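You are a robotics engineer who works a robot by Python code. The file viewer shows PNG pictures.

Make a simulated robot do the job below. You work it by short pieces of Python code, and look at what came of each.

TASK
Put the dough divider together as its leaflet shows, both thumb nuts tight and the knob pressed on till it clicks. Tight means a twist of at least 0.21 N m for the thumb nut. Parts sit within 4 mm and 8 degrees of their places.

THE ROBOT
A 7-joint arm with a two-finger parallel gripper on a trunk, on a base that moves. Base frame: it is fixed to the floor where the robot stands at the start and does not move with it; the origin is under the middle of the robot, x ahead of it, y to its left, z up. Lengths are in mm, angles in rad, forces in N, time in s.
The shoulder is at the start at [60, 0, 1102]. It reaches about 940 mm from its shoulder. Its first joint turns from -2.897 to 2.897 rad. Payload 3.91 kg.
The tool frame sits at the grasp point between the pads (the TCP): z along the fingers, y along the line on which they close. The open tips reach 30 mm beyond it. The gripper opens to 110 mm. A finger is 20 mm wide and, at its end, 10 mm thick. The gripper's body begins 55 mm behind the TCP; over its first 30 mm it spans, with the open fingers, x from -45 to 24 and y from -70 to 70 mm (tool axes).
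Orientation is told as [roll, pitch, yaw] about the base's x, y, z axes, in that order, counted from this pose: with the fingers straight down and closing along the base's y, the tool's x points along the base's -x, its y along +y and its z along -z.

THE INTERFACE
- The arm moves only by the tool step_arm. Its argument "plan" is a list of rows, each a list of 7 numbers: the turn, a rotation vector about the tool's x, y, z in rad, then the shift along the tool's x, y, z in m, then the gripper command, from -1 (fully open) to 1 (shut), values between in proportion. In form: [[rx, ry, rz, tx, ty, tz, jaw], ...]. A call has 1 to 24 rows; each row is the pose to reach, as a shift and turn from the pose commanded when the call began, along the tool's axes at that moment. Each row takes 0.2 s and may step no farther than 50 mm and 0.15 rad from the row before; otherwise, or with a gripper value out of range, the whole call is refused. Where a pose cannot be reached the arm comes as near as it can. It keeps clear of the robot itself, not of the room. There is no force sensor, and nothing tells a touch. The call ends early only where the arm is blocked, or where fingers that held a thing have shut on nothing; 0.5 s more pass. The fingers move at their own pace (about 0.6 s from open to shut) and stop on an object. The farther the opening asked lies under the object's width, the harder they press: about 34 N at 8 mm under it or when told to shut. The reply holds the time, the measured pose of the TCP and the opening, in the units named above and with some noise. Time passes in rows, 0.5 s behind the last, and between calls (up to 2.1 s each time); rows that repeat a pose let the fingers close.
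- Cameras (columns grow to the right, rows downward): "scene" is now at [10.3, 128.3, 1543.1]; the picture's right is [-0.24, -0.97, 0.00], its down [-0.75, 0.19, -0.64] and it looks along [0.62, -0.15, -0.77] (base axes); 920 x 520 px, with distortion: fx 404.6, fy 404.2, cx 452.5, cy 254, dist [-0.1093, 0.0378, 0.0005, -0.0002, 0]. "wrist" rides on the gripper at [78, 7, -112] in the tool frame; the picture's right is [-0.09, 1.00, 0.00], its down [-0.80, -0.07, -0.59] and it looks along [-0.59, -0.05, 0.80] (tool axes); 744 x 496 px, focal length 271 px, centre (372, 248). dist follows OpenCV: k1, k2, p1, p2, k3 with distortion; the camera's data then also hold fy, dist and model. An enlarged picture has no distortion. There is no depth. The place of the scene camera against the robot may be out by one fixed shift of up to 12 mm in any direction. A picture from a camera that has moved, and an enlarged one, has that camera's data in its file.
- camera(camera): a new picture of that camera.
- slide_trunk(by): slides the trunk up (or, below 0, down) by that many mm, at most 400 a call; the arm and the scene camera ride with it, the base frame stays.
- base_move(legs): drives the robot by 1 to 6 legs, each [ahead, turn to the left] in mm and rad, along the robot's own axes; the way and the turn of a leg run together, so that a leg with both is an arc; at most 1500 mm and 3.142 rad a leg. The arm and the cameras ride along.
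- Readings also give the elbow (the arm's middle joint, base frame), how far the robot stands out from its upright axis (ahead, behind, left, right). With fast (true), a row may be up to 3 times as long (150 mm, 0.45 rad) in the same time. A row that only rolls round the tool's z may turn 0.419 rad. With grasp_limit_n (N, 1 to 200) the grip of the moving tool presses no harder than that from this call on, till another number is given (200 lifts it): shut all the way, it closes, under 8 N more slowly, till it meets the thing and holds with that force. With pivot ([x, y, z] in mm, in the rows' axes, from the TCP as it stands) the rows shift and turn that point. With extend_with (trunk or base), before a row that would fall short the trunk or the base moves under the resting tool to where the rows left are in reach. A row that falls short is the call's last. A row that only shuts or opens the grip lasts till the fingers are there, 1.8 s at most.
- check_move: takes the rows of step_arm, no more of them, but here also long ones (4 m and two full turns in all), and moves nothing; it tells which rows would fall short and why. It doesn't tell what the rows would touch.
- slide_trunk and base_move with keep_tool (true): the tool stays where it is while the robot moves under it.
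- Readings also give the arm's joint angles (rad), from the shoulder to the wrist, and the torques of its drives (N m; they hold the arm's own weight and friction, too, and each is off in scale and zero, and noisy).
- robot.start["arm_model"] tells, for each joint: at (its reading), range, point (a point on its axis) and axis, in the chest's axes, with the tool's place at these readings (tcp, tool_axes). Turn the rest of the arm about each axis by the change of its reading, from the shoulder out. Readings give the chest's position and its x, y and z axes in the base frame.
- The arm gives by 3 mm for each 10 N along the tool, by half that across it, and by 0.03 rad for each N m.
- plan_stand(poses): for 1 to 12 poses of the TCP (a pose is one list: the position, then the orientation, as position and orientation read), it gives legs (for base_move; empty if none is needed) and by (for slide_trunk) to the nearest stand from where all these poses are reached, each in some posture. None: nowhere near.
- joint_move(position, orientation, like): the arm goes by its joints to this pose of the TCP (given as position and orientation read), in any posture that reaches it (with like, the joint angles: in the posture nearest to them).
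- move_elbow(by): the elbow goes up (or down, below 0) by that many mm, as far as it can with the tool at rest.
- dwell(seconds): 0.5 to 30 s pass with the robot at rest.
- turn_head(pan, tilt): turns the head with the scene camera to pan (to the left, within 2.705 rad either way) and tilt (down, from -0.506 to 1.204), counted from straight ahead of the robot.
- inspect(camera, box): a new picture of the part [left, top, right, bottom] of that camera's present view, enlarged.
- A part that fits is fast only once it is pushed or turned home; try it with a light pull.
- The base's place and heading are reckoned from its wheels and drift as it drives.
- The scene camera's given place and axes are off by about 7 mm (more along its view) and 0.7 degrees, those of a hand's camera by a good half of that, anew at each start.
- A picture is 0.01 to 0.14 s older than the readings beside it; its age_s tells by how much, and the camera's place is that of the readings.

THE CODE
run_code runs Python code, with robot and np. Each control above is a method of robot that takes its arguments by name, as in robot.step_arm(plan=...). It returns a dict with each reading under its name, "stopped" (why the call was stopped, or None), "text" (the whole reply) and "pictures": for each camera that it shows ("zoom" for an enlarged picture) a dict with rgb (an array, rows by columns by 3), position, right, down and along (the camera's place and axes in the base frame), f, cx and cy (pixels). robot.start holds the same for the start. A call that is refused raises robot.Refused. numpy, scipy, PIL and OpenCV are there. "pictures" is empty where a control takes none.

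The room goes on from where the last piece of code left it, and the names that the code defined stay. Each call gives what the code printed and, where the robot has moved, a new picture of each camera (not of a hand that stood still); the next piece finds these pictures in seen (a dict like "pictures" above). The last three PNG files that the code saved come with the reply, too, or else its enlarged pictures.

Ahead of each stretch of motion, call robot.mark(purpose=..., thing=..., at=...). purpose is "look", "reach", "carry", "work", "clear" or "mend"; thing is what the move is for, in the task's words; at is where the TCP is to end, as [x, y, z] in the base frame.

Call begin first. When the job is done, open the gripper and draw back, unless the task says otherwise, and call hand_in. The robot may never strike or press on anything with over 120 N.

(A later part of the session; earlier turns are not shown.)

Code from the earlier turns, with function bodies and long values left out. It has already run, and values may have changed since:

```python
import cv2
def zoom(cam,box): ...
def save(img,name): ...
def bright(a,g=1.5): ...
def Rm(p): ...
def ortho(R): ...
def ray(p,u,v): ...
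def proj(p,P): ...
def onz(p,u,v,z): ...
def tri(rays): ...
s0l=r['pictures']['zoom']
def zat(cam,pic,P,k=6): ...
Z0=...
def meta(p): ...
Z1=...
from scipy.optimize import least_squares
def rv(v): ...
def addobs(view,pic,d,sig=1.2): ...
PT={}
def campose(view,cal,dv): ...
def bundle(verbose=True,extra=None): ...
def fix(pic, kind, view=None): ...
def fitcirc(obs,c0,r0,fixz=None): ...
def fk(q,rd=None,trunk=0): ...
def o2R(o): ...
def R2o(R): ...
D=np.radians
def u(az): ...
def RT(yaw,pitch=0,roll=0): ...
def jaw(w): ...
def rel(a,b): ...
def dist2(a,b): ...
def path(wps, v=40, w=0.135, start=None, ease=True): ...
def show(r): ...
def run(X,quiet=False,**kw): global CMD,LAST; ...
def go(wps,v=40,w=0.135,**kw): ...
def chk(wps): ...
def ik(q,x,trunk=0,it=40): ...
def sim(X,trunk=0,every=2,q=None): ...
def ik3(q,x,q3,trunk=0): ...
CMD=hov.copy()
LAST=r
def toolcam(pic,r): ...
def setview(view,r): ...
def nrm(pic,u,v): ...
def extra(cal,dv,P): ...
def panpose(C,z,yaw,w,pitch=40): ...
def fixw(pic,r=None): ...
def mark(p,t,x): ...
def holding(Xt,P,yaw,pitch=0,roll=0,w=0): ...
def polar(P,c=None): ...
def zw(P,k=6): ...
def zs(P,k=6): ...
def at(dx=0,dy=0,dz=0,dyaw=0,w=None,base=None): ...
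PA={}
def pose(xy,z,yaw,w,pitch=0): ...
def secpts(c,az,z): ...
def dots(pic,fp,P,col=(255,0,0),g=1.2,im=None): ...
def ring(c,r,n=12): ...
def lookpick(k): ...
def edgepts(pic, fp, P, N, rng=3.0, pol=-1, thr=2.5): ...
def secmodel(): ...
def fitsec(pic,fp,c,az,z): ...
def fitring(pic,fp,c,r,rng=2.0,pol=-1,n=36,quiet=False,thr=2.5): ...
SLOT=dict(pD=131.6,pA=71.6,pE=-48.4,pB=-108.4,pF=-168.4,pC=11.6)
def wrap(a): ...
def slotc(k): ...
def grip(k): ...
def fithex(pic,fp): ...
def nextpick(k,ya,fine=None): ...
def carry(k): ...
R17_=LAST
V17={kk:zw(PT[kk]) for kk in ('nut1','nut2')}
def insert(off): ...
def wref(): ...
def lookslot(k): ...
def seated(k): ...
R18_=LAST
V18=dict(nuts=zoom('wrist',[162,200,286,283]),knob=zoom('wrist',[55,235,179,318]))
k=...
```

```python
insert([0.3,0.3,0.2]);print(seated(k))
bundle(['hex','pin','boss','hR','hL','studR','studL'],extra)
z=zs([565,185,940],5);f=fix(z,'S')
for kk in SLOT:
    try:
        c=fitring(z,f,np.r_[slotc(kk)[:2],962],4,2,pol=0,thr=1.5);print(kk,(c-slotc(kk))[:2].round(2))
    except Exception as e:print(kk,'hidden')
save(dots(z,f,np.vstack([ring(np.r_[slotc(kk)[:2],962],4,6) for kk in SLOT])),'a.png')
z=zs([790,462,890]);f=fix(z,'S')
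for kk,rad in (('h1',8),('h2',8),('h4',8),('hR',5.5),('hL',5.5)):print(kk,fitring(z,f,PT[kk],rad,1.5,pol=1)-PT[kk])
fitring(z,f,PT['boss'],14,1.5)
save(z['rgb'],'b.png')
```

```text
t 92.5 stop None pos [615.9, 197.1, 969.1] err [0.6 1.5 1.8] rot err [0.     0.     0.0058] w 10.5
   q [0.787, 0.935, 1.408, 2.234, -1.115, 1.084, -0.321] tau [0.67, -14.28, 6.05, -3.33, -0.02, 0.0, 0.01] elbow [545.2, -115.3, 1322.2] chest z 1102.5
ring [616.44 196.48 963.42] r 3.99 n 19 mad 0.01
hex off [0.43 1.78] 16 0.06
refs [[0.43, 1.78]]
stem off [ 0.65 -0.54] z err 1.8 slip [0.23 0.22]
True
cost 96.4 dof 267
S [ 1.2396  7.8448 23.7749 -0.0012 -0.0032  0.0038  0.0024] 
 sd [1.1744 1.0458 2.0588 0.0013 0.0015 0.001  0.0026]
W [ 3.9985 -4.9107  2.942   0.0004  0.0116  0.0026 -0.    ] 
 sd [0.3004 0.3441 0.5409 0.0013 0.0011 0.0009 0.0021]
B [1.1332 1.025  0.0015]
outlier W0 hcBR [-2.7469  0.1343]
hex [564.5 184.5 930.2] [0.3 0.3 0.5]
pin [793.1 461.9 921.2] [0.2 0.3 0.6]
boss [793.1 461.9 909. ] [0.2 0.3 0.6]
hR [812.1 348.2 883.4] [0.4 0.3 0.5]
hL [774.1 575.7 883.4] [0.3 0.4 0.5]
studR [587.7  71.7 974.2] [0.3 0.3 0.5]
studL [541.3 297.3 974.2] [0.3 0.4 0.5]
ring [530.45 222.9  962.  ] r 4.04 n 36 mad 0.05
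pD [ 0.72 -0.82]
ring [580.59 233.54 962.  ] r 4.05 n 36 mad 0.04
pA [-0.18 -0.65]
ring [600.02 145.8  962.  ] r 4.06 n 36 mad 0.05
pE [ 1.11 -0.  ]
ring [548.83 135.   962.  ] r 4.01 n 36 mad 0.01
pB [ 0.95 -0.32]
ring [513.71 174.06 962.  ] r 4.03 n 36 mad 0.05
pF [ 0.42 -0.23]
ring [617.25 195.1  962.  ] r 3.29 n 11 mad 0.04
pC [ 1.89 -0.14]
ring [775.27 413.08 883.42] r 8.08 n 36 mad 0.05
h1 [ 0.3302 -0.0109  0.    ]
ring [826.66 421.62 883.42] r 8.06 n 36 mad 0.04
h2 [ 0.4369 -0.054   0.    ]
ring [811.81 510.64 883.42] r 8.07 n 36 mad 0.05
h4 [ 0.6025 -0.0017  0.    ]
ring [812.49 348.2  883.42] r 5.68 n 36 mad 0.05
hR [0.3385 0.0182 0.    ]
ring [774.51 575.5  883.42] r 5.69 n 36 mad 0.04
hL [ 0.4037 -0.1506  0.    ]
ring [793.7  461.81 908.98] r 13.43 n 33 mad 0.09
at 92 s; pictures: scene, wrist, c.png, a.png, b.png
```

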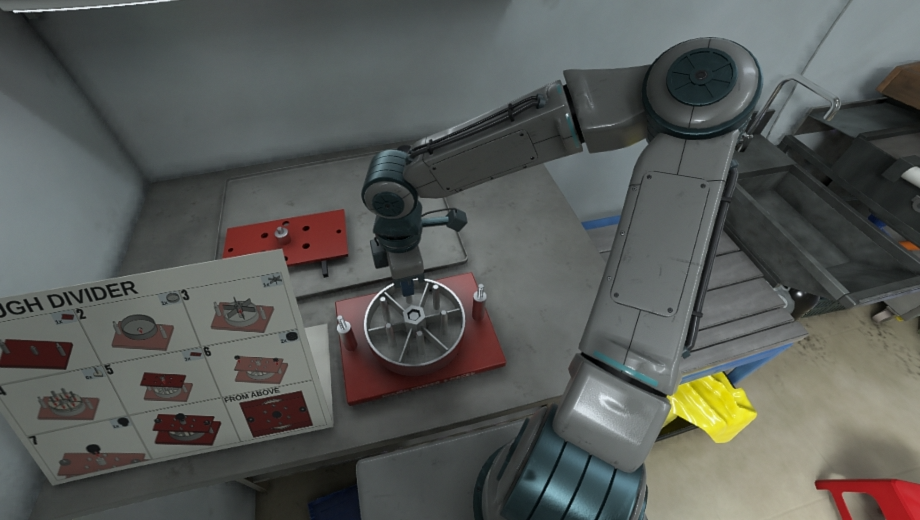

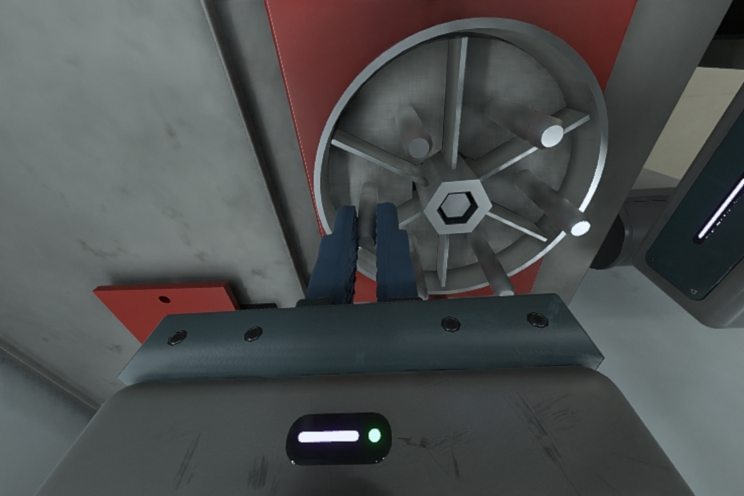

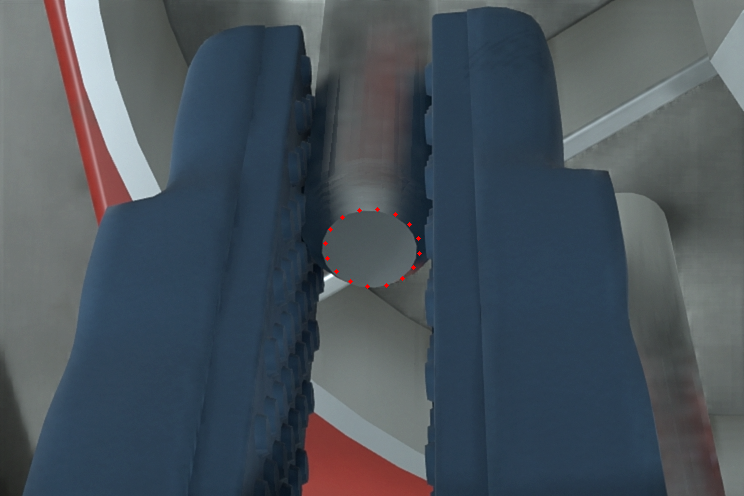

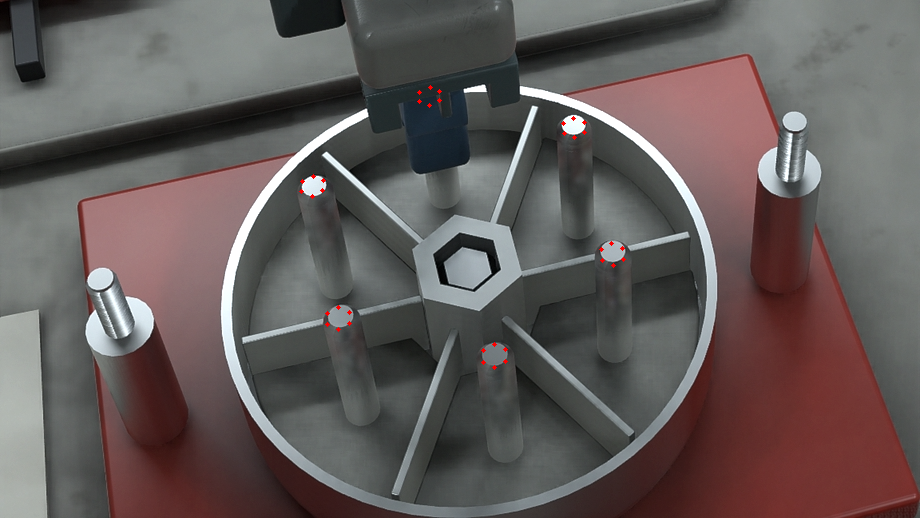

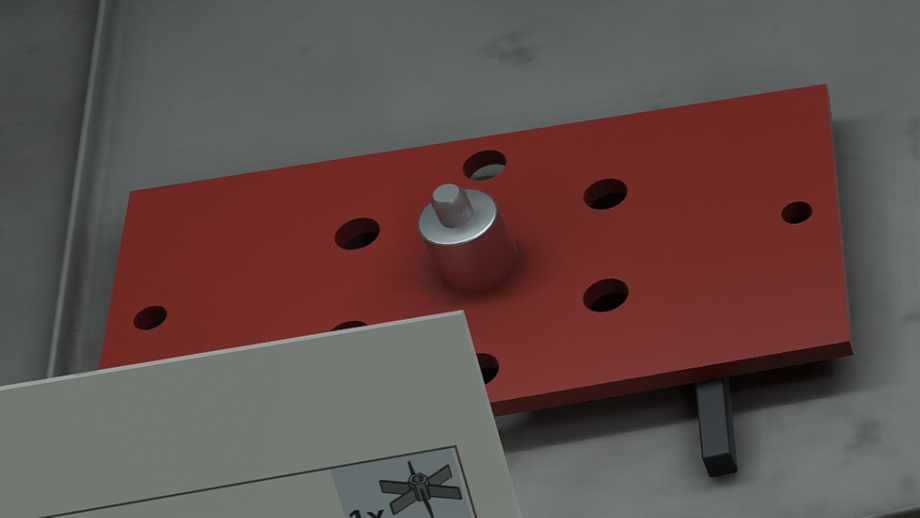

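```python
a=fix(Z1['baseL'],'S','S1');print('stand corner',onz(a,228,232,860),onz(a,240,515,860))
print('plate',polar([PT['hcBL'],PT['hcBR'],PT['hcFR']],PT['pin']))
HEX=PT['hex'].copy();B=PT['pin'][:2].copy()
a0=at(-0.3,0.2,-0.8);a=at(w=24,base=a0);b=at(dz=36,w=24,base=a0)
X=[a0,a]+list(path([b,pose([700,290],1015,58,48),pose(B-[5,10],975,11,48),pose(B,950,9.5,48),pose(B,917.5,9.5,48)],v=[20,38,42,22,14],start=a))
sim(X,every=5)
mark('clear','plunger',b);run(X[:4],quiet=True);mark('reach','head plate',X[-1]);run(X[4:])
setview('W19',LAST)
for kk,rad in (('hR',5.65),('hL',5.65),('h1',8.05),('h5',8.05),('h6',8.05)):
    v=zw(PT[kk]);f=fixw(v);c=fitring(v,f,PT[kk],rad,1.8,pol=1);print(kk,c-PT[kk]);addobs('W19',v,{kk:proj(f,c)[0]},2)
v=zw(PT['boss'],3);save(dots(v,fixw(v),np.vstack([ring(PT['boss'],13.5,24),ring(PT['pin'],4)])),'a.png')
```

```text
stand corner [598.5912 350.6932 860.    ] [503.2669 334.7883 860.    ]
plate (array([793.1, 461.9, 921.2]), array([146.73, 146.55, 146.99]), array([  71.9,  -53. , -108.1]))
[615. 196. 966. 102.   0.   0.   0.] [ 0.78  0.94  1.4   2.24 -1.12  1.08 -0.31] el [ 547. -115. 1323.] wr [ 615.  196. 1172.]
[ 639.  220. 1011.   90.    0.    0.   33.] [ 0.74  0.88  1.43  2.1  -0.99  1.14 -0.2 ] el [ 541.  -94. 1342.] wr [ 639.  220. 1216.]
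[ 710.  304. 1014.   53.    0.    0.   48.] [ 0.4   0.89  1.2   1.74 -0.9   1.18  0.32] el [ 575.   -1. 1331.] wr [ 710.  304. 1219.]
[777. 429. 988.  16.   0.   0.  48.] [-0.03  1.07  0.97  1.17 -0.85  1.29  0.84] el [ 601.  132. 1265.] wr [ 777.  429. 1193.]
[793. 462. 918.  10.   0.   0.  48.] [-0.14  1.23  0.9   1.   -0.89  1.26  0.92] el [ 608.  175. 1208.] wr [ 793.  462. 1123.]
t 97.7 stop None pos [792.8, 463.4, 916.7] err [-0.3  1.5 -0.8] rot err [0.0049 0.0008 0.0032] w 48.7
   q [-0.14, 1.232, 0.913, 0.997, -0.899, 1.258, 0.92] tau [-0.02, -26.86, 5.06, -5.04, 0.04, -0.01, -0.03] elbow [609.4, 173.3, 1205.8] chest z 1102.4
ring [811.01 348.87 883.42] r 5.71 n 31 mad 0.01
hR [-1.1372  0.6903  0.    ]
ring [773.59 575.19 883.42] r 5.73 n 36 mad 0.01
hL [-0.5203 -0.4569  0.    ]
ring [774.1  413.31 883.42] r 8.12 n 36 mad 0.01
h1 [-0.8409  0.2215  0.    ]
ring [759.4  501.96 883.42] r 8.14 n 36 mad 0.04
h5 [-0.5154  0.0758  0.    ]
ring [741.19 453.34 883.42] r 8.11 n 36 mad 0.01
h6 [-0.3509  0.3525  0.    ]
at 98 s; pictures: scene, wrist, a.png
```

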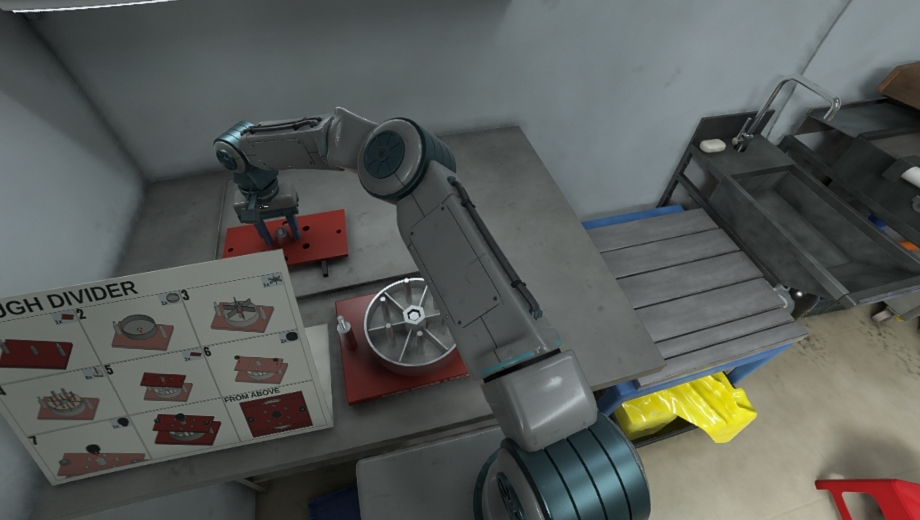

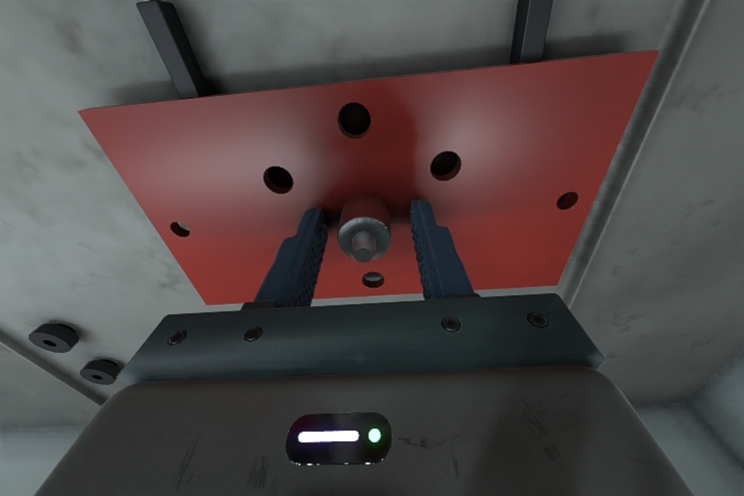

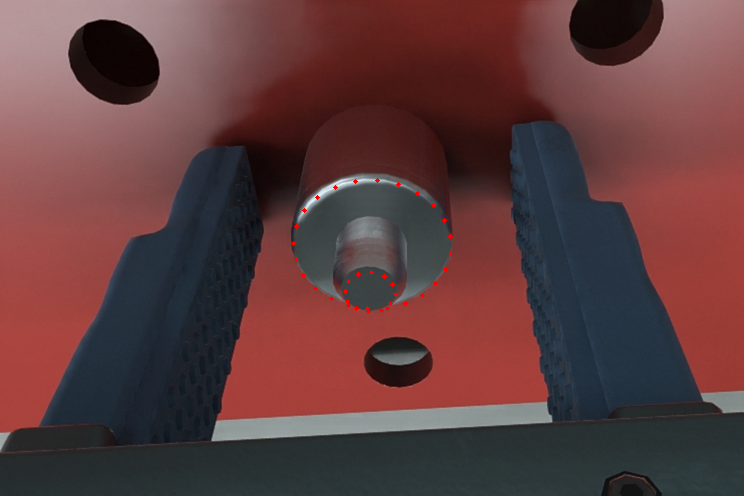

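```python
r=run([at(dy=-0.8),at(dy=-0.8,w=0)])
HN=dict(hR=(115.3,-90),hL=(115.3,90),h6=(52.1,180),h1=(52.1,-120),h5=(52.1,120),h3=(52.1,0))
def fitplate(c,az):
    # pose of the plate's top face from its holes in the wrist picture
    obs=[]
    for kk,(rr_,a) in HN.items():
        P=np.array(c)+rr_*u(az+a);v=zw(P);f=fixw(v)
        red=dict(v);g=v['rgb'].astype(float);red['rgb']=np.repeat(np.clip(g[...,:1]*2-g[...,1:2]*1.5,0,255),3,2)
        try:obs.append((rr_*u(a),f,proj(f,fitring(red,f,P,5.65 if rr_>100 else 8.05,2.0,pol=1))[0]))
        except Exception as e:print(kk,'failed')
    def res(x):return np.concatenate([proj(f,x[:3]+rv(x[3:])@X)[0]-uv for X,f,uv in obs])
    s=least_squares(res,np.r_[c,0,0,D(az)],loss='soft_l1');print('plate',s.x[:3].round(2),np.degrees(s.x[3:]).round(2),'res',s.fun.round(1));return s.x
x=fitplate([*B,883.4],9.5);p,R=np.array(LAST['position']),o2R(LAST['orientation'])
cT=R.T@(x[:3]-p);RpT=R.T@rv(x[3:]);daz=np.degrees(x[5]-LAST['orientation'][2]);print(cT,daz)
assert 24<r['width']<29 and np.abs(cT[:2]).max()<3
y1=11.6-daz;H2=HEX[:2]+[0.2,-0.3]
mark('carry','head plate',[*H2,986])
go([at(dz=30),holding(cT,[785,400,985],10),holding(cT,[735,235,1010],y1),holding(cT,[650,198,1010],y1),holding(cT,[H2[0]+6,H2[1]+1,1005],y1),holding(cT,[*H2,987],y1)],v=[15,35,40,36,28,12])
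p,R=np.array(LAST['position']),o2R(LAST['orientation'])
V20=[zw(PT[kk]+[0,0,5]) for kk in ('studR','studL')];Z20=zs([565,185,975],4.2)
save(np.hstack([bright(v['rgb']) for v in V20]),'a.png');save(bright(Z20['rgb'],1.2),'b.png')
print(p+R@cT);x=fitplate(p+R@cT,11.6)
```

```text
t 98.6 stop None pos [792.3, 463.4, 917.1] err [-0.8  2.3 -0.4] rot err [ 0.0051 -0.0002  0.0032] w 27.4
   q [-0.138, 1.229, 0.913, 1.002, -0.899, 1.258, 0.922] tau [0.86, -25.82, 4.94, -4.51, 0.08, 0.38, -0.06] elbow [610.5, 172.7, 1209.1] chest z 1102.4
ring [810.13 350.67 883.4 ] r 5.69 n 36 mad 0.02
ring [772.91 576.34 883.4 ] r 5.73 n 36 mad 0.01
ring [740.54 454.77 883.4 ] r 8.07 n 36 mad 0.02
ring [773.36 414.87 883.4 ] r 8.06 n 36 mad 0.0
ring [758.74 503.25 883.4 ] r 8.08 n 36 mad 0.03
ring [842.59 471.78 883.4 ] r 8.05 n 36 mad 0.01
plate [792.18 463.29 882.3 ] [ 0.15 -0.02  9.45] res [-0.2  0.   0.2 -0.1  0.1  0.2  0.3 -0.  -0.4 -0.1 -0.2 -0.1]
[ 0.1727 -0.2631 34.7966] -0.233794871763279
t 102.6 stop None pos [564.5, 185.2, 1021.7] err [-0.3  0.7 -0.1] rot err [ 0.0063 -0.0007  0.0015] w 27.4
   q [0.918, 0.456, 1.419, 2.347, -0.632, 0.824, 0.915] tau [0.7, -9.07, 4.29, -6.89, 0.16, 0.06, -0.08] elbow [420.4, -57.4, 1443.5] chest z 1102.4
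[564.4104 185.1255 986.9022]
ring [587.47  72.57 986.9 ] r 5.75 n 36 mad 0.01
ring [541.19 298.35 986.9 ] r 5.82 n 36 mad 0.05
ring [513.37 174.57 986.9 ] r 8.15 n 36 mad 0.03
ring [547.97 135.7  986.9 ] r 8.14 n 36 mad 0.05
ring [529.81 224.09 986.9 ] r 8.17 n 36 mad 0.03
ring [615.51 195.71 986.9 ] r 8.17 n 36 mad 0.03
plate [564.42 185.13 986.89] [ 0.21 -0.06 11.7 ] res [-0.2  0.1  0.2  0.1 -0.   0.1  0.4 -0.1 -0.2 -0.2 -0.1 -0.2]
at 103 s; pictures: scene, wrist, a.png, b.png
```

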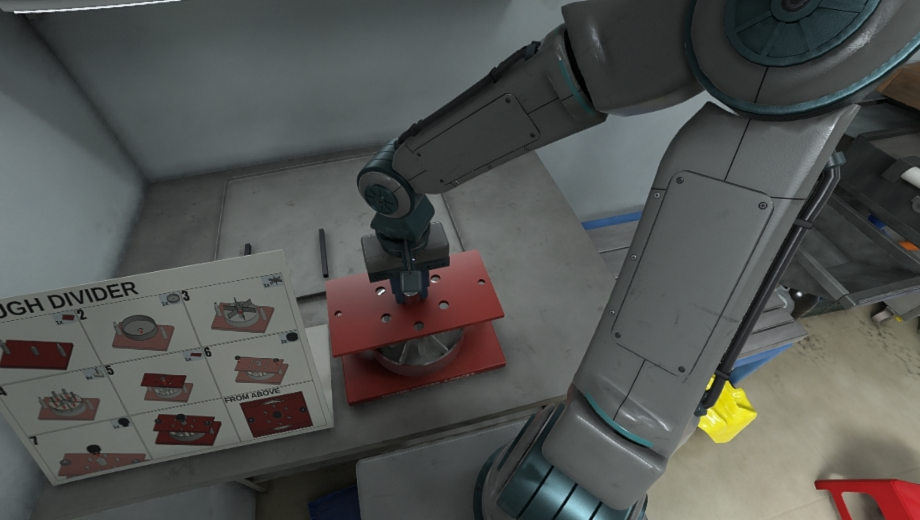

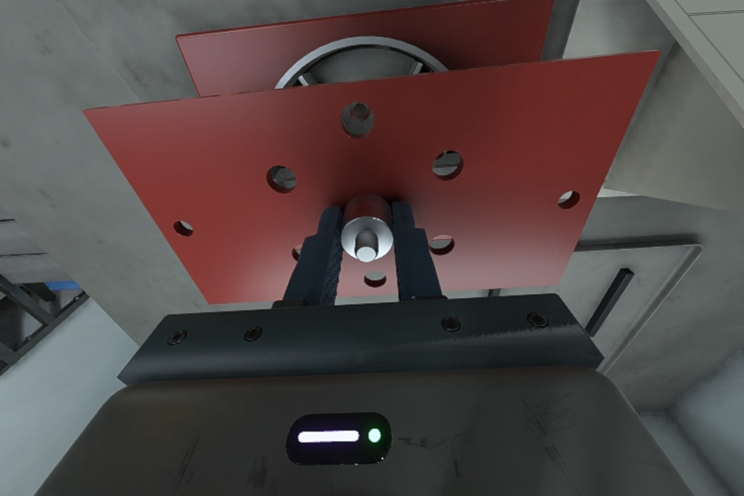

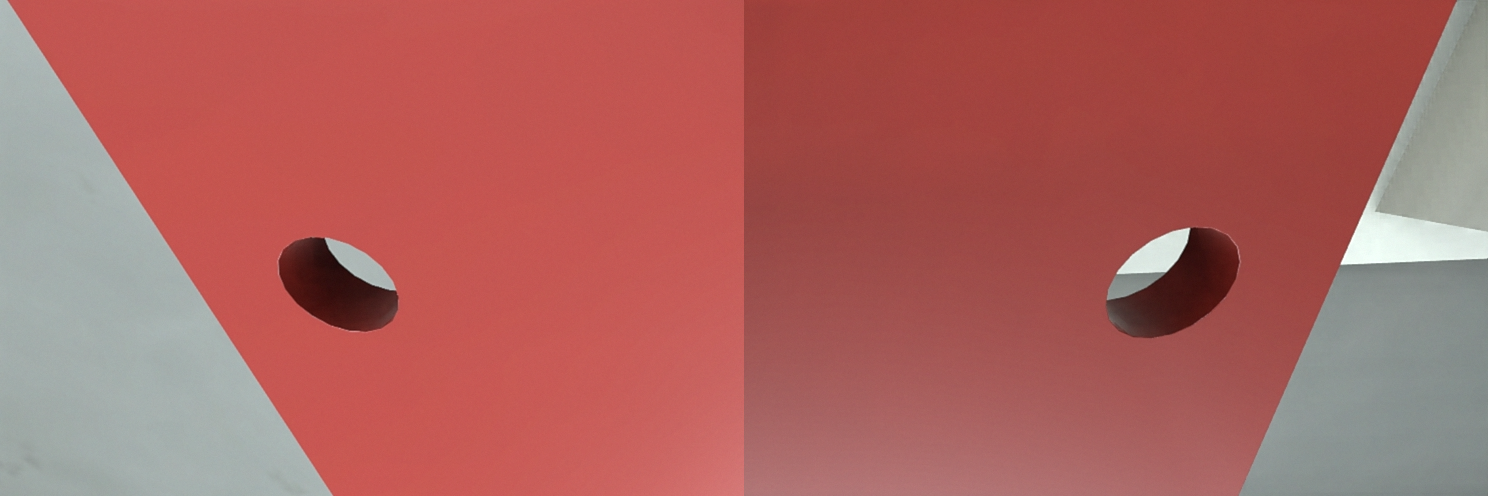

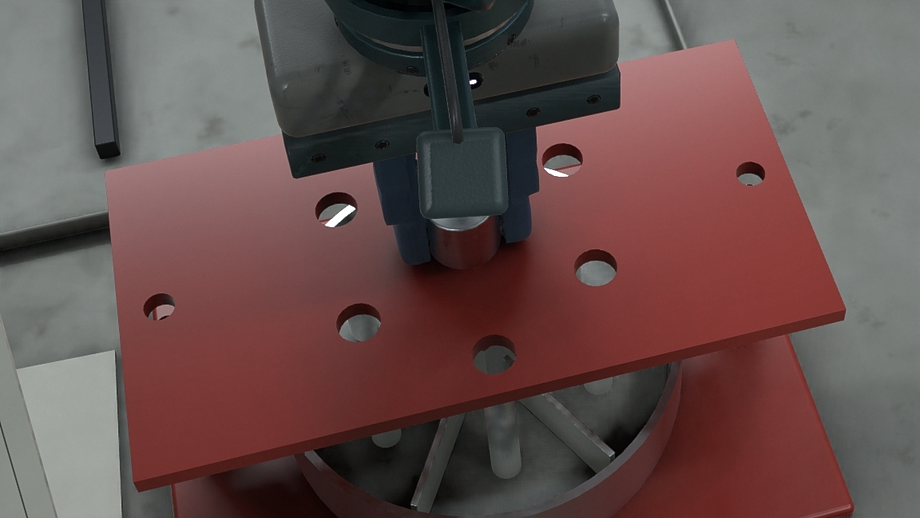

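```python
f=fix(Z20,'S');print('ref corner',onz(f,114,350.5,860))
g=Z20['rgb'].astype(float)
for kk,uv in (('studR',(750.5,173.7)),('studL',(159,306.7))):print(kk,onz(f,*uv,986.9)-PT[kk])
v=zw([513.5,174.2,970]);fv=fixw(v)
zr=zs(PT['studR']);zl=zs(PT['studL'])
def crop(pic,fp,P,h=40,k=6):
    c=proj(fp,P)[0].round().astype(int);return cv2.resize(pic['rgb'][c[1]-h:c[1]+h,c[0]-h:c[0]+h],None,fx=k,fy=k,interpolation=cv2.INTER_CUBIC),c-h
ims=[]
for z,kk in ((zl,'studL'),(zr,'studR')):
    fz=fix(z,'S');im,o=crop(z,fz,PT[kk]+[0,0,8]);im=bright(im,1.3)
    for q in proj(fz,ring(PT[kk],4,16)):cv2.circle(im,tuple(((q-o)*6).astype(int).tolist()),2,(0,255,0),-1)
    for q in proj(fz,ring(np.r_[PT[kk][:2],986.9],5.7,24)):cv2.circle(im,tuple(((q-o)*6).astype(int).tolist()),2,(255,255,0),-1)
    ims.append(im)
save(np.hstack(ims),'b.png');save(dots(v,fv,ring([513.4,174.1,962],4,16),g=1.6),'a.png')
print(fitring(v,fv,[513.4,174.1,962],4,1.2,pol=0,thr=1))
```

```text
ref corner [599.0865 351.1497 860.    ]
studR [ 0.5331  0.0024 12.6709]
studL [ 0.3878  0.412  12.6743]
ring [513.37 174.75 962.  ] r 3.98 n 27 mad 0.01
[513.3658 174.7536 962.    ]
at 103 s; pictures: b.png, a.png
```

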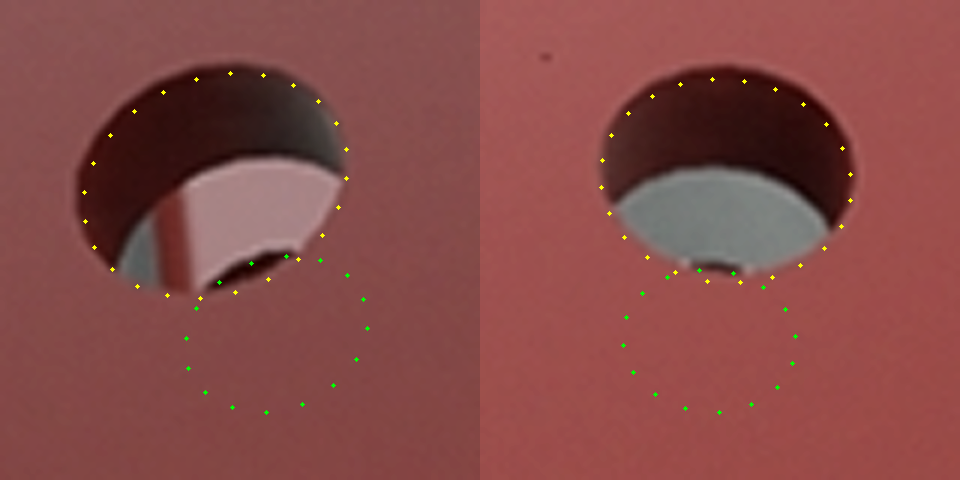

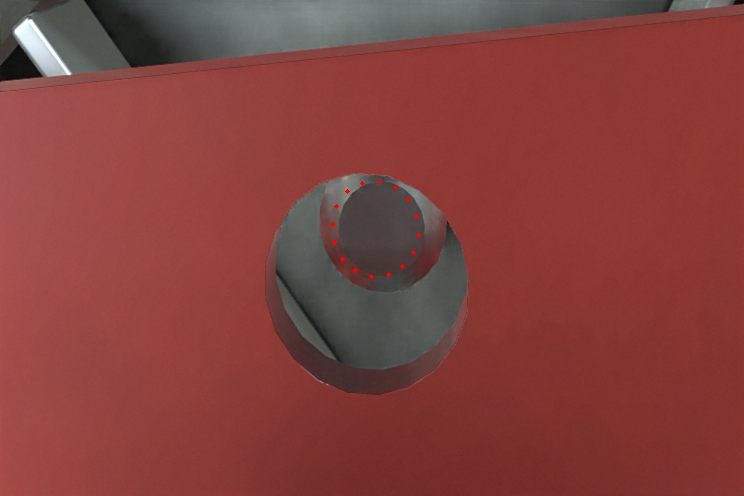

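```python
r=go([at(dz=-12)],v=4)
if abs(r['position'][2]-CMD[2])<2:
    r=go([at(dz=-23.5)],v=6)
p,R=np.array(LAST['position']),o2R(LAST['orientation'])
Z21=zs([565,185,955],4.2);save(bright(Z21['rgb'],1.2),'b.png');print(p+R@cT)
```

```text
t 103.8 stop None pos [565.7, 184.0, 1009.0] err [ 0.9 -0.5 -0.8] rot err [ 0.0063 -0.0007  0.0015] w 27.4
   q [0.867, 0.466, 1.361, 2.36, -0.663, 0.792, 0.939] tau [0.32, -9.38, 4.19, -6.98, 0.07, -0.01, -0.05] elbow [432.9, -53.1, 1437.8] chest z 1102.4
t 105.1 stop None pos [565.9, 185.1, 986.7] err [1.1 0.6 0.4] rot err [ 0.0063 -0.0007  0.0025] w 27.4
   q [0.775, 0.492, 1.255, 2.381, -0.731, 0.735, 0.993] tau [0.46, -10.99, 3.99, -5.64, -0.01, -0.01, 0.05] elbow [448.2, -44.5, 1431.3] chest z 1102.4
[565.8104 185.0255 951.9022]
at 105 s; pictures: scene, wrist, b.png
```

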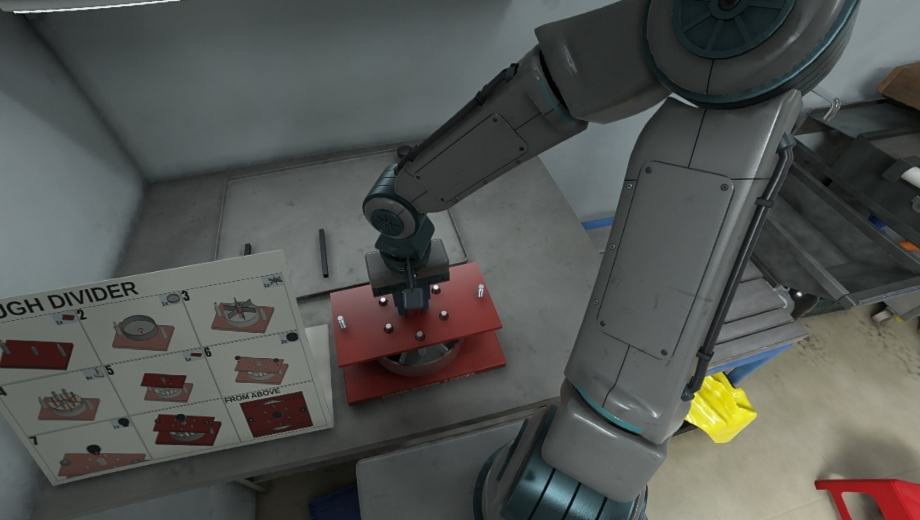

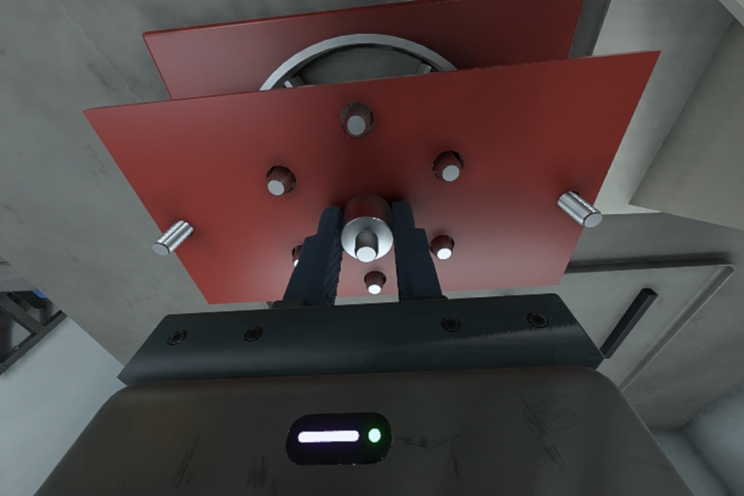

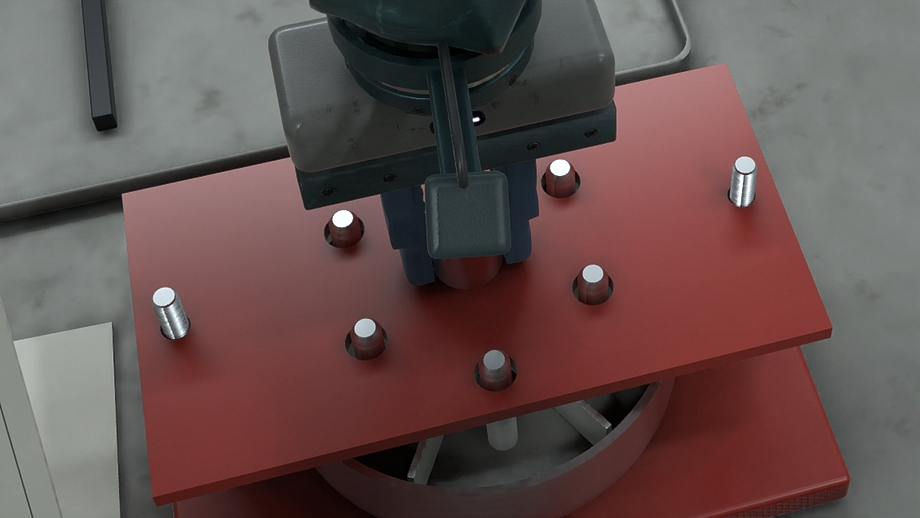

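```python
setview('W21',LAST)
x=fitplate(p+R@cT,11.6)
cs=[]
for kk in ('studR','studL'):
    v=zw(PT[kk]);f=fixw(v);c=fitring(v,f,PT[kk]+[1,0,0],4,1.2);cs.append(c);addobs('W21',v,{kk:proj(f,c)[0]},2)
sc=230.5/np.linalg.norm(cs[0]-cs[1]);zst=f['position'][2]-(f['position'][2]-cs[0][2])*sc;print('stud top above plate',zst-x[2])
a=fix(Z21,'S');print('plate thickness',onz(a,830,329,952),onz(a,831,337,944))
N17=dict(nut1=[(246,88),(331,95),(425,145),(498,222),(531,301),(521,364),(471,393),(394,387),(307,345),(232,274),(190,194),(193,125)],
 nut2=[(273,73),(362,81),(449,134),(511,217),(531,303),(510,368),(449,403),(370,397),(288,351),(223,275),(195,189),(211,114)])
for kk,pp in N17.items():
    f=fixw(V17[kk],R17_);P=[onz(f,*q,878.3) for q in pp];print(polar(P));addobs('W17',V17[kk],{kk:proj(f,np.mean(P,0))[0]},2);fitring(V17[kk],f,np.mean(P,0),5.4,1.2,pol=1,thr=1)
    f=fixw(V18['nuts'],R18_);c=fitring(V18['nuts'],f,PT[kk],5.4,1.5,pol=1,thr=1);addobs('W18',V18['nuts'],{kk:proj(f,c)[0]},2)
f=fixw(V17['nut2'],R17_)
for h in (9,10,11,12):print(h,onz(f,531,303,878.3)-onz(f,572,279,878.3-h))
bundle(['nut1','nut2','studR','studL','hex'],extra)
a=fix(Z1['head'],'S','S1');b=fix(Z0['pan'],'S','S0');LEAF=tri([ray(a,453,306),ray(b,529,309)])[0]
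L0=onz(fix(s0l,'S','S0'),624,325,863);L1=onz(fix(s0l,'S','S0'),115,507,863);print(LEAF,L0,L1)
save(zoom('wrist',[620,0,744,83])['rgb'],'a.png')
```

```text
ring [588.93  72.54 951.9 ] r 5.76 n 29 mad 0.06
ring [542.48 298.15 951.9 ] r 5.83 n 28 mad 0.05
ring [514.76 174.43 951.9 ] r 8.16 n 36 mad 0.02
ring [549.42 135.59 951.9 ] r 8.15 n 30 mad 0.01
ring [531.16 223.97 951.9 ] r 8.18 n 36 mad 0.05
ring [616.88 195.67 951.9 ] r 8.15 n 29 mad 0.05
plate [565.83 185.04 951.83] [ 0.2  -0.07 11.74] res [-0.3  0.2  0.3  0.1  0.   0.3  0.6 -0.3 -0.5 -0.2 -0.1 -0.3]
ring [588.36  72.57 974.23] r 3.98 n 36 mad 0.02
ring [542.64 297.67 974.23] r 4.02 n 36 mad 0.02
stud top above plate 21.983948403808427
plate thickness [524.1731  44.3442 952.    ] [525.0632  43.019  944.    ]
(array([1011.7,  194.4,  878.3]), array([15.96, 16.02, 16.1 , 16.04, 15.97, 16.11, 15.99, 15.99, 16.1 , 16.04, 16.03, 16.06]), array([ -78.3, -108.2, -138.3, -168.4,  161.6,  131.3,  102.2,   72. ,   41.7,   11.3,  -18.5,  -48. ]))
ring [1011.7   194.46  878.3 ] r 5.3 n 36 mad 0.0
ring [1011.34  194.71  878.17] r 5.29 n 36 mad 0.0
(array([952.8, 182.1, 878.3]), array([15.96, 15.98, 16.06, 16.05, 16.04, 16.1 , 16.03, 16.12, 16.1 , 16.1 , 16.01, 16.02]), array([ -78. , -108.3, -137.9, -168.1,  161.8,  133.1,  101.8,   71.8,   41.7,   11.5,  -18.1,  -47.6]))
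ring [952.83 182.16 878.3 ] r 5.29 n 34 mad 0.0
ring [952.42 182.4  878.17] r 5.29 n 34 mad 0.0
9 [0.4077 0.1523 9.    ]
10 [-0.0964 -0.1107 10.    ]
11 [-0.6006 -0.3737 11.    ]
12 [-1.1048 -0.6368 12.    ]
cost 109.9 dof 289
S [ 1.1621  7.8906 24.8661 -0.0016 -0.0032  0.0042  0.0017] 
 sd [1.0172 0.9278 1.9992 0.0012 0.0013 0.0009 0.0026]
W [ 3.9124 -4.7804  2.7205  0.0006  0.0114  0.0032  0.0008] 
 sd [0.2605 0.3159 0.4914 0.0012 0.0008 0.0008 0.0019]
B [1.3122 1.1603 0.0014]
outlier W0 hcBR [-2.7525  0.1338]
nut1 [1011.1  194.6  878.8] [0.4 0.3 0.6]
nut2 [952.4 182.3 878.8] [0.4 0.3 0.6]
studR [588.   71.8 974.3] [0.3 0.3 0.4]
studL [541.6 297.2 974.3] [0.3 0.3 0.4]
hex [564.8 184.5 930.4] [0.2 0.3 0.5]
[ 558.1258  343.5718 1123.6453] [410.7509 319.2368 863.    ] [339.3503 735.042  863.    ]
at 105 s; pictures: a.png
```

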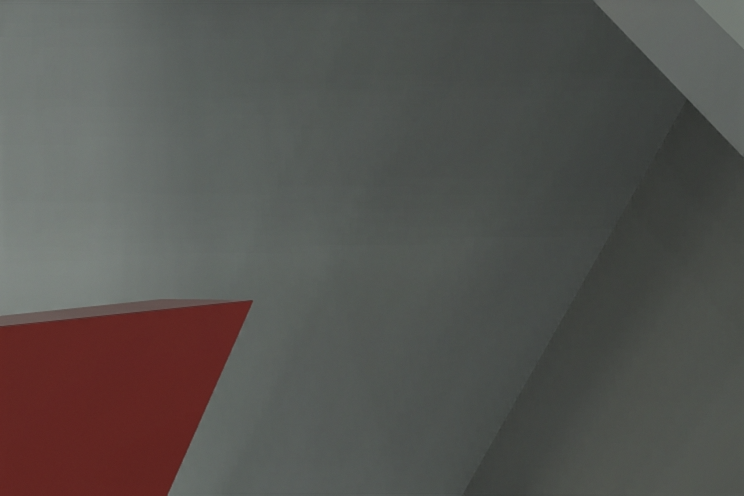

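```python
N2=PT['nut2'].copy()
a=at(w=44);b=at(dz=42,w=44)
X=[a]+list(path([b,pose([720,184],1030,45,48),pose(N2[:2]-[15,0],965,85,48),pose(N2,925,86.7,48),pose(N2,897.5,86.7,48)],v=[20,40,42,25,12],start=a))
sim(X,every=5)
mark('clear','head plate',b);run(X[:3],quiet=True);mark('reach','thumb nut',X[-1]);run(X[3:])
def nutpts(c,az):return np.array([np.array(c)+16*u(az+30*i) for i in range(12)])
v=zw(N2,4);f=fixw(v);c=fitring(v,f,N2,5.28,2,pol=1,thr=1);print(c-np.array(LAST['position']))
save(dots(v,f,nutpts(N2,11.7),g=1.8),'a.png')
```

```text
[565. 184. 986.  12.   0.   0.  44.] [ 0.78  0.49  1.25  2.38 -0.73  0.74  0.99] el [ 449.  -45. 1432.] wr [ 565.  184. 1191.]
[ 651.  184. 1030.   31.    0.    0.   47.] [ 0.81  0.65  1.31  2.1  -0.77  1.01  0.56] el [ 484.  -79. 1399.] wr [ 651.  184. 1235.]
[ 844.  183. 1009.   69.    0.    0.   48.] [ 0.56  1.06  1.21  1.42 -1.    1.33 -0.33] el [ 598.  -61. 1276.] wr [ 845.  183. 1214.]
[952. 182. 916.  87.   0.   0.  48.] [ 0.32  1.37  1.14  0.84 -1.12  1.4  -0.91] el [ 647.   12. 1164.] wr [ 952.  182. 1121.]
[952. 182. 898.  87.   0.   0.  48.] [ 0.32  1.39  1.13  0.84 -1.13  1.37 -0.9 ] el [ 649.   12. 1155.] wr [ 952.  182. 1103.]
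t 109.9 stop None pos [953.3, 183.6, 897.6] err [0.9 1.3 0.1] rot err [-0.0008  0.0041 -0.0002] w 47.6
   q [0.309, 1.382, 1.1, 0.824, -1.103, 1.372, -0.913] tau [0.61, -28.23, 5.54, -3.52, 0.0, -0.02, 0.04] elbow [646.4, 16.6, 1154.9] chest z 1101.2
ring [952.99 182.35 878.78] r 5.26 n 36 mad 0.01
[ -0.3092  -1.249  -18.8248]
at 110 s; pictures: scene, wrist, a.png
```

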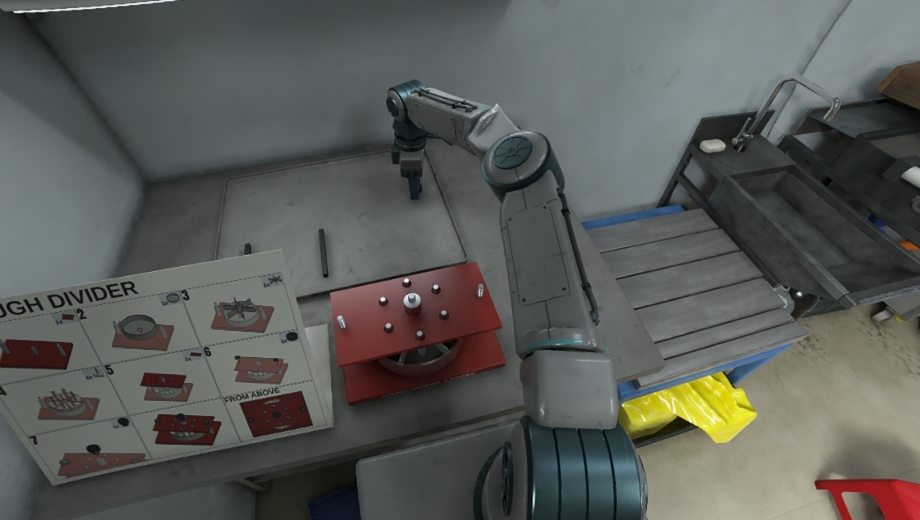

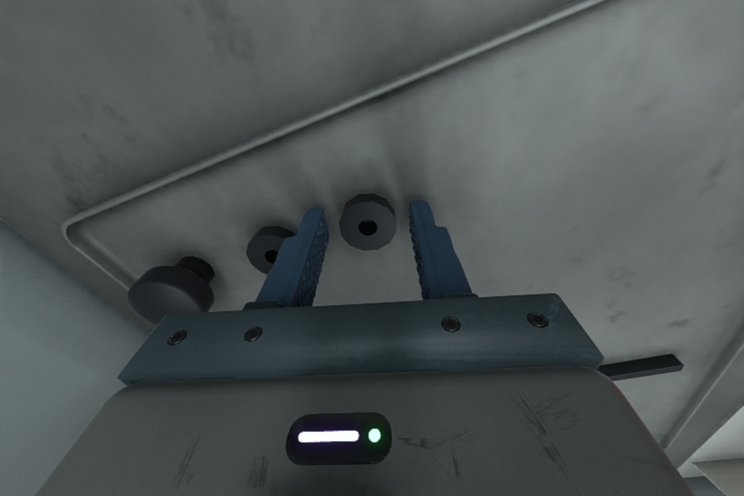

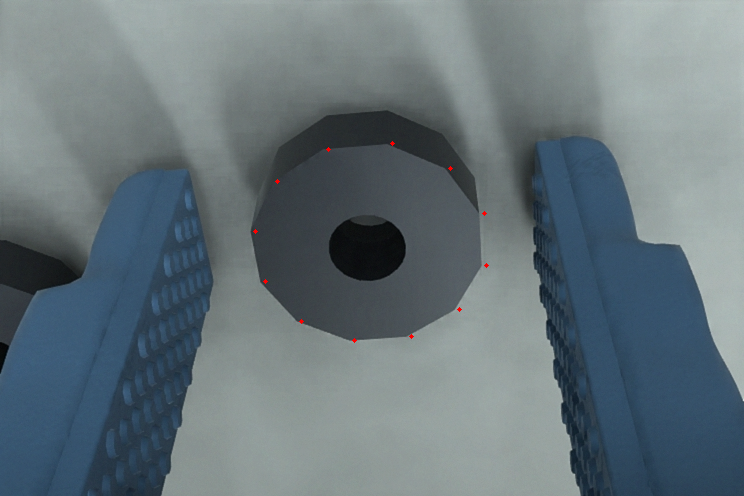

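```python
V22k=zoom('wrist',[110,248,234,331]);R22_=LAST;setview('W22',LAST);addobs('W22',v,dict(nut2=proj(f,c)[0]),2)
r=run([at(-0.3,-1.3),at(-0.3,-1.3,w=0)])
def fitnut(P,az,k=5,sv='a.png'):
    # pose of the nut's top face: hole ring for x,y at the expected height
    v=zw(P,k);f=fixw(v);c=fitring(v,f,P,5.28,2,pol=1,thr=1);save(dots(v,f,nutpts(c,az),g=1.8),sv);return c
c=fitnut(N2,11.7);p,R=np.array(LAST['position']),o2R(LAST['orientation']);nT=R.T@(c-p);print(nT)
SR=PT['studR'].copy();Y0=206.7
wps=[at(dz=40),holding(nT,[900,165,1000],110),holding(nT,[700,100,1035],175),holding(nT,[SR[0]+5,SR[1]+1,1022],Y0-1),holding(nT,[SR[0]+.3,SR[1]-.3,994],Y0)]
X=path(wps,v=[20,40,42,34,13]);q=sim(X,every=5);print(len(X))
sim([at(dyaw=-a,dz=-10,base=X[-1]) for a in range(0,341,20)],q=q,every=4)
chk(wps+[at(dyaw=-a,dz=-10,base=X[-1]) for a in (80,160,240,300,320,330,340)])
save(bright(V22k['rgb'],2),'b.png')
```

```text
t 110.9 stop None pos [952.6, 181.6, 897.5] err [0.5 0.6 0. ] rot err [-0.001   0.0001 -0.0002] w 29.8
   q [0.316, 1.379, 1.098, 0.84, -1.103, 1.365, -0.908] tau [-0.24, -27.05, 5.72, -3.79, 0.1, 0.06, -0.06] elbow [649.7, 12.8, 1157.7] chest z 1101.2
ring [952.9  182.15 878.78] r 5.29 n 32 mad 0.01
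[-0.5834 -0.264  18.7243]
[952. 181. 908.  87.   0.   0.   0.] [ 0.32  1.36  1.1   0.84 -1.1   1.38 -0.91] el [ 647.   12. 1163.] wr [ 952.  181. 1113.]
[ 896.  163. 1021.  112.    0.    0.    0.] [ 0.51  1.15  1.24  1.17 -1.05  1.46 -1.21] el [ 615.  -49. 1246.] wr [ 896.  163. 1226.]
[ 783.  125. 1048.  150.    0.    0.    0.] [ 0.84  1.04  1.45  1.69 -1.05  1.41 -1.66] el [ 555. -141. 1290.] wr [ 783.  125. 1253.]
[ 656.   88. 1052.  188.    0.    0.    0.] [ 1.15  1.06  1.72  2.14 -1.06  1.41 -2.12] el [ 487. -219. 1293.] wr [ 656.   88. 1257.]
[ 589.   72. 1013.  207.    0.    0.    0.] [ 1.26  1.14  1.76  2.39 -1.14  1.39 -2.3 ] el [ 464. -254. 1267.] wr [ 589.   72. 1218.]
21
[ 589.   72. 1003.  207.    0.    0.    0.] [ 1.25  1.15  1.74  2.4  -1.16  1.37 -2.29] el [ 467. -254. 1263.] wr [ 589.   72. 1208.]
[ 589.   72. 1003.  127.    0.    0.    0.] [ 1.29  0.89  1.62  2.4  -1.04  1.12 -1.03] el [ 435. -215. 1343.] wr [ 589.   72. 1208.]
[ 589.   72. 1003.   47.    0.    0.    0.] [ 1.27  0.57  1.45  2.4  -0.79  0.85  0.11] el [ 399. -136. 1420.] wr [ 589.   72. 1208.]
[ 589.   72. 1003.  -33.    0.    0.    0.] [ 1.09  0.29  1.15  2.4  -0.43  0.67  1.15] el [ 374.  -46. 1461.] wr [ 589.   72. 1208.]
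[ 589.   72. 1003. -113.    0.    0.    0.] [ 0.8   0.19  0.81  2.4  -0.23  0.63  2.34] el [ 366.   -4. 1469.] wr [ 589.   72. 1208.]
[ 589.   72. 1003. -133.    0.    0.    0.] [ 0.74  0.18  0.74  2.4  -0.21  0.62  2.66] el [ 365.    2. 1470.] wr [ 589.   72. 1208.]
every row is in reach
at 111 s; pictures: scene, wrist, a.png, b.png
```

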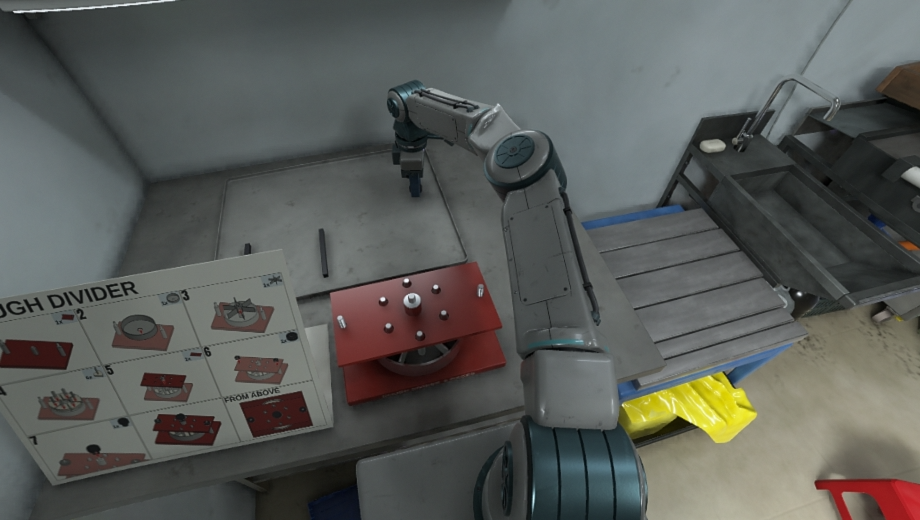

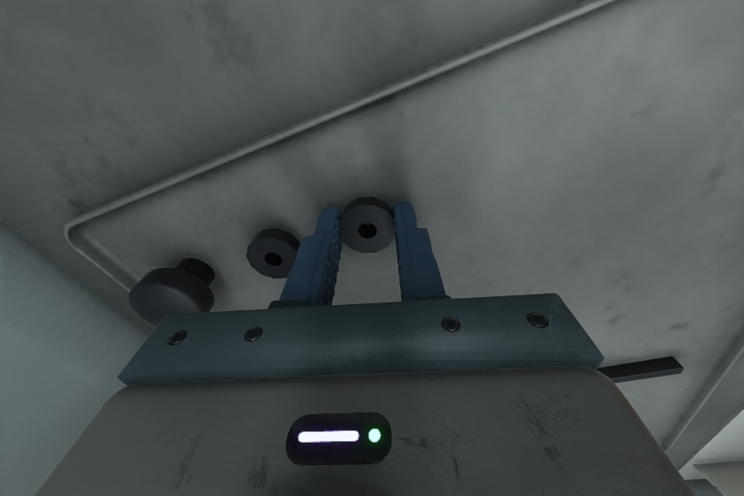

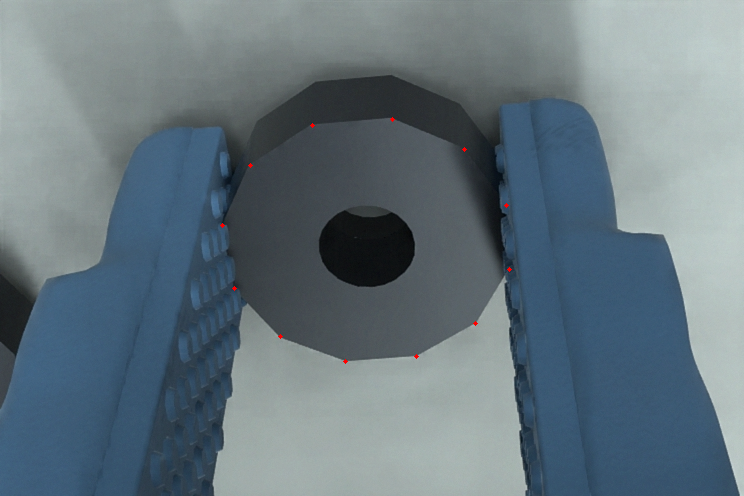

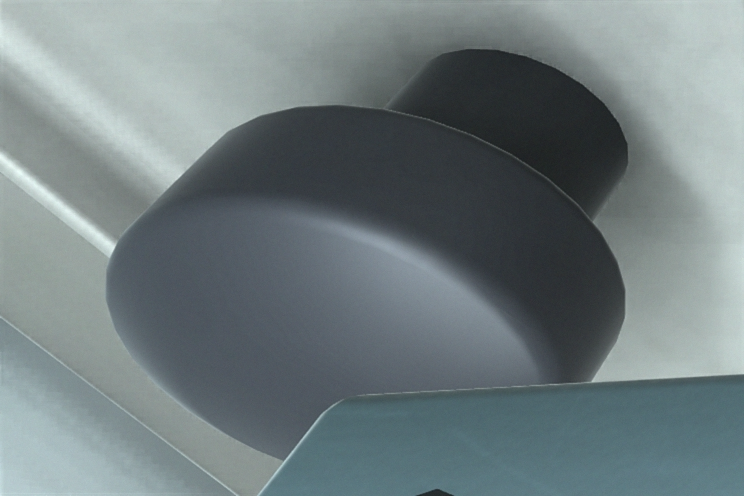

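```python
Y0=221.7
wps=[at(dz=40),holding(nT,[900,165,1000],114),holding(nT,[700,100,1035],186),holding(nT,[SR[0]+5,SR[1]+1,1022],Y0-1),holding(nT,[SR[0]+.3,SR[1]-.3,993.5],Y0)]
mark('carry','thumb nut',wps[-1]);r=go(wps,v=[20,40,42,34,13])
STEM={kk:np.r_[slotc(kk)[:2],962.3] for kk in SLOT}
def tcp():return np.array(LAST['position']),o2R(LAST['orientation'])
p,R=tcp();c=fitnut(p+R@nT,CMD[3]+15,4);print('nut',c,'pred',p+R@nT,'stud',SR)
z=zs([575,130,975],6);fz=fix(z,'S');save(bright(z['rgb'],1.3),'b.png')
for kk in STEM:
    try:print(kk);STEM[kk]=fitring(z,fz,STEM[kk],4,2,thr=1.5)
    except Exception as e:print('no')
```

```text
t 115.8 stop None pos [587.5, 72.0, 1011.2] err [-1.4  0.3 -1. ] rot err [ 0.0033 -0.0037 -0.0022] w 29.8
   q [1.244, 1.215, 1.792, 2.388, -1.169, 1.454, -2.529] tau [0.51, -13.83, 6.68, -2.99, -0.05, -0.1, 0.02] elbow [474.8, -261.3, 1244.8] chest z 1101.4
ring [586.94  71.87 992.47] r 5.26 n 32 mad 0.01
nut [586.9421  71.8689 992.473 ] pred [586.9585  71.8725 992.473 ] stud [587.9853  71.8427 974.3328]
pD
ring [530.58 222.87 962.3 ] r 4.04 n 36 mad 0.03
pA
ring [580.63 233.51 962.3 ] r 4.04 n 36 mad 0.04
pE
ring [600.02 145.88 962.3 ] r 4.03 n 36 mad 0.04
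pB
ring [549.05 135.1  962.3 ] r 4.03 n 36 mad 0.05
pF
ring [513.92 174.09 962.3 ] r 4.01 n 36 mad 0.01
pC
ring [616.21 195.03 962.3 ] r 4.02 n 36 mad 0.01
at 116 s; pictures: scene, wrist, a.png, b.png
```

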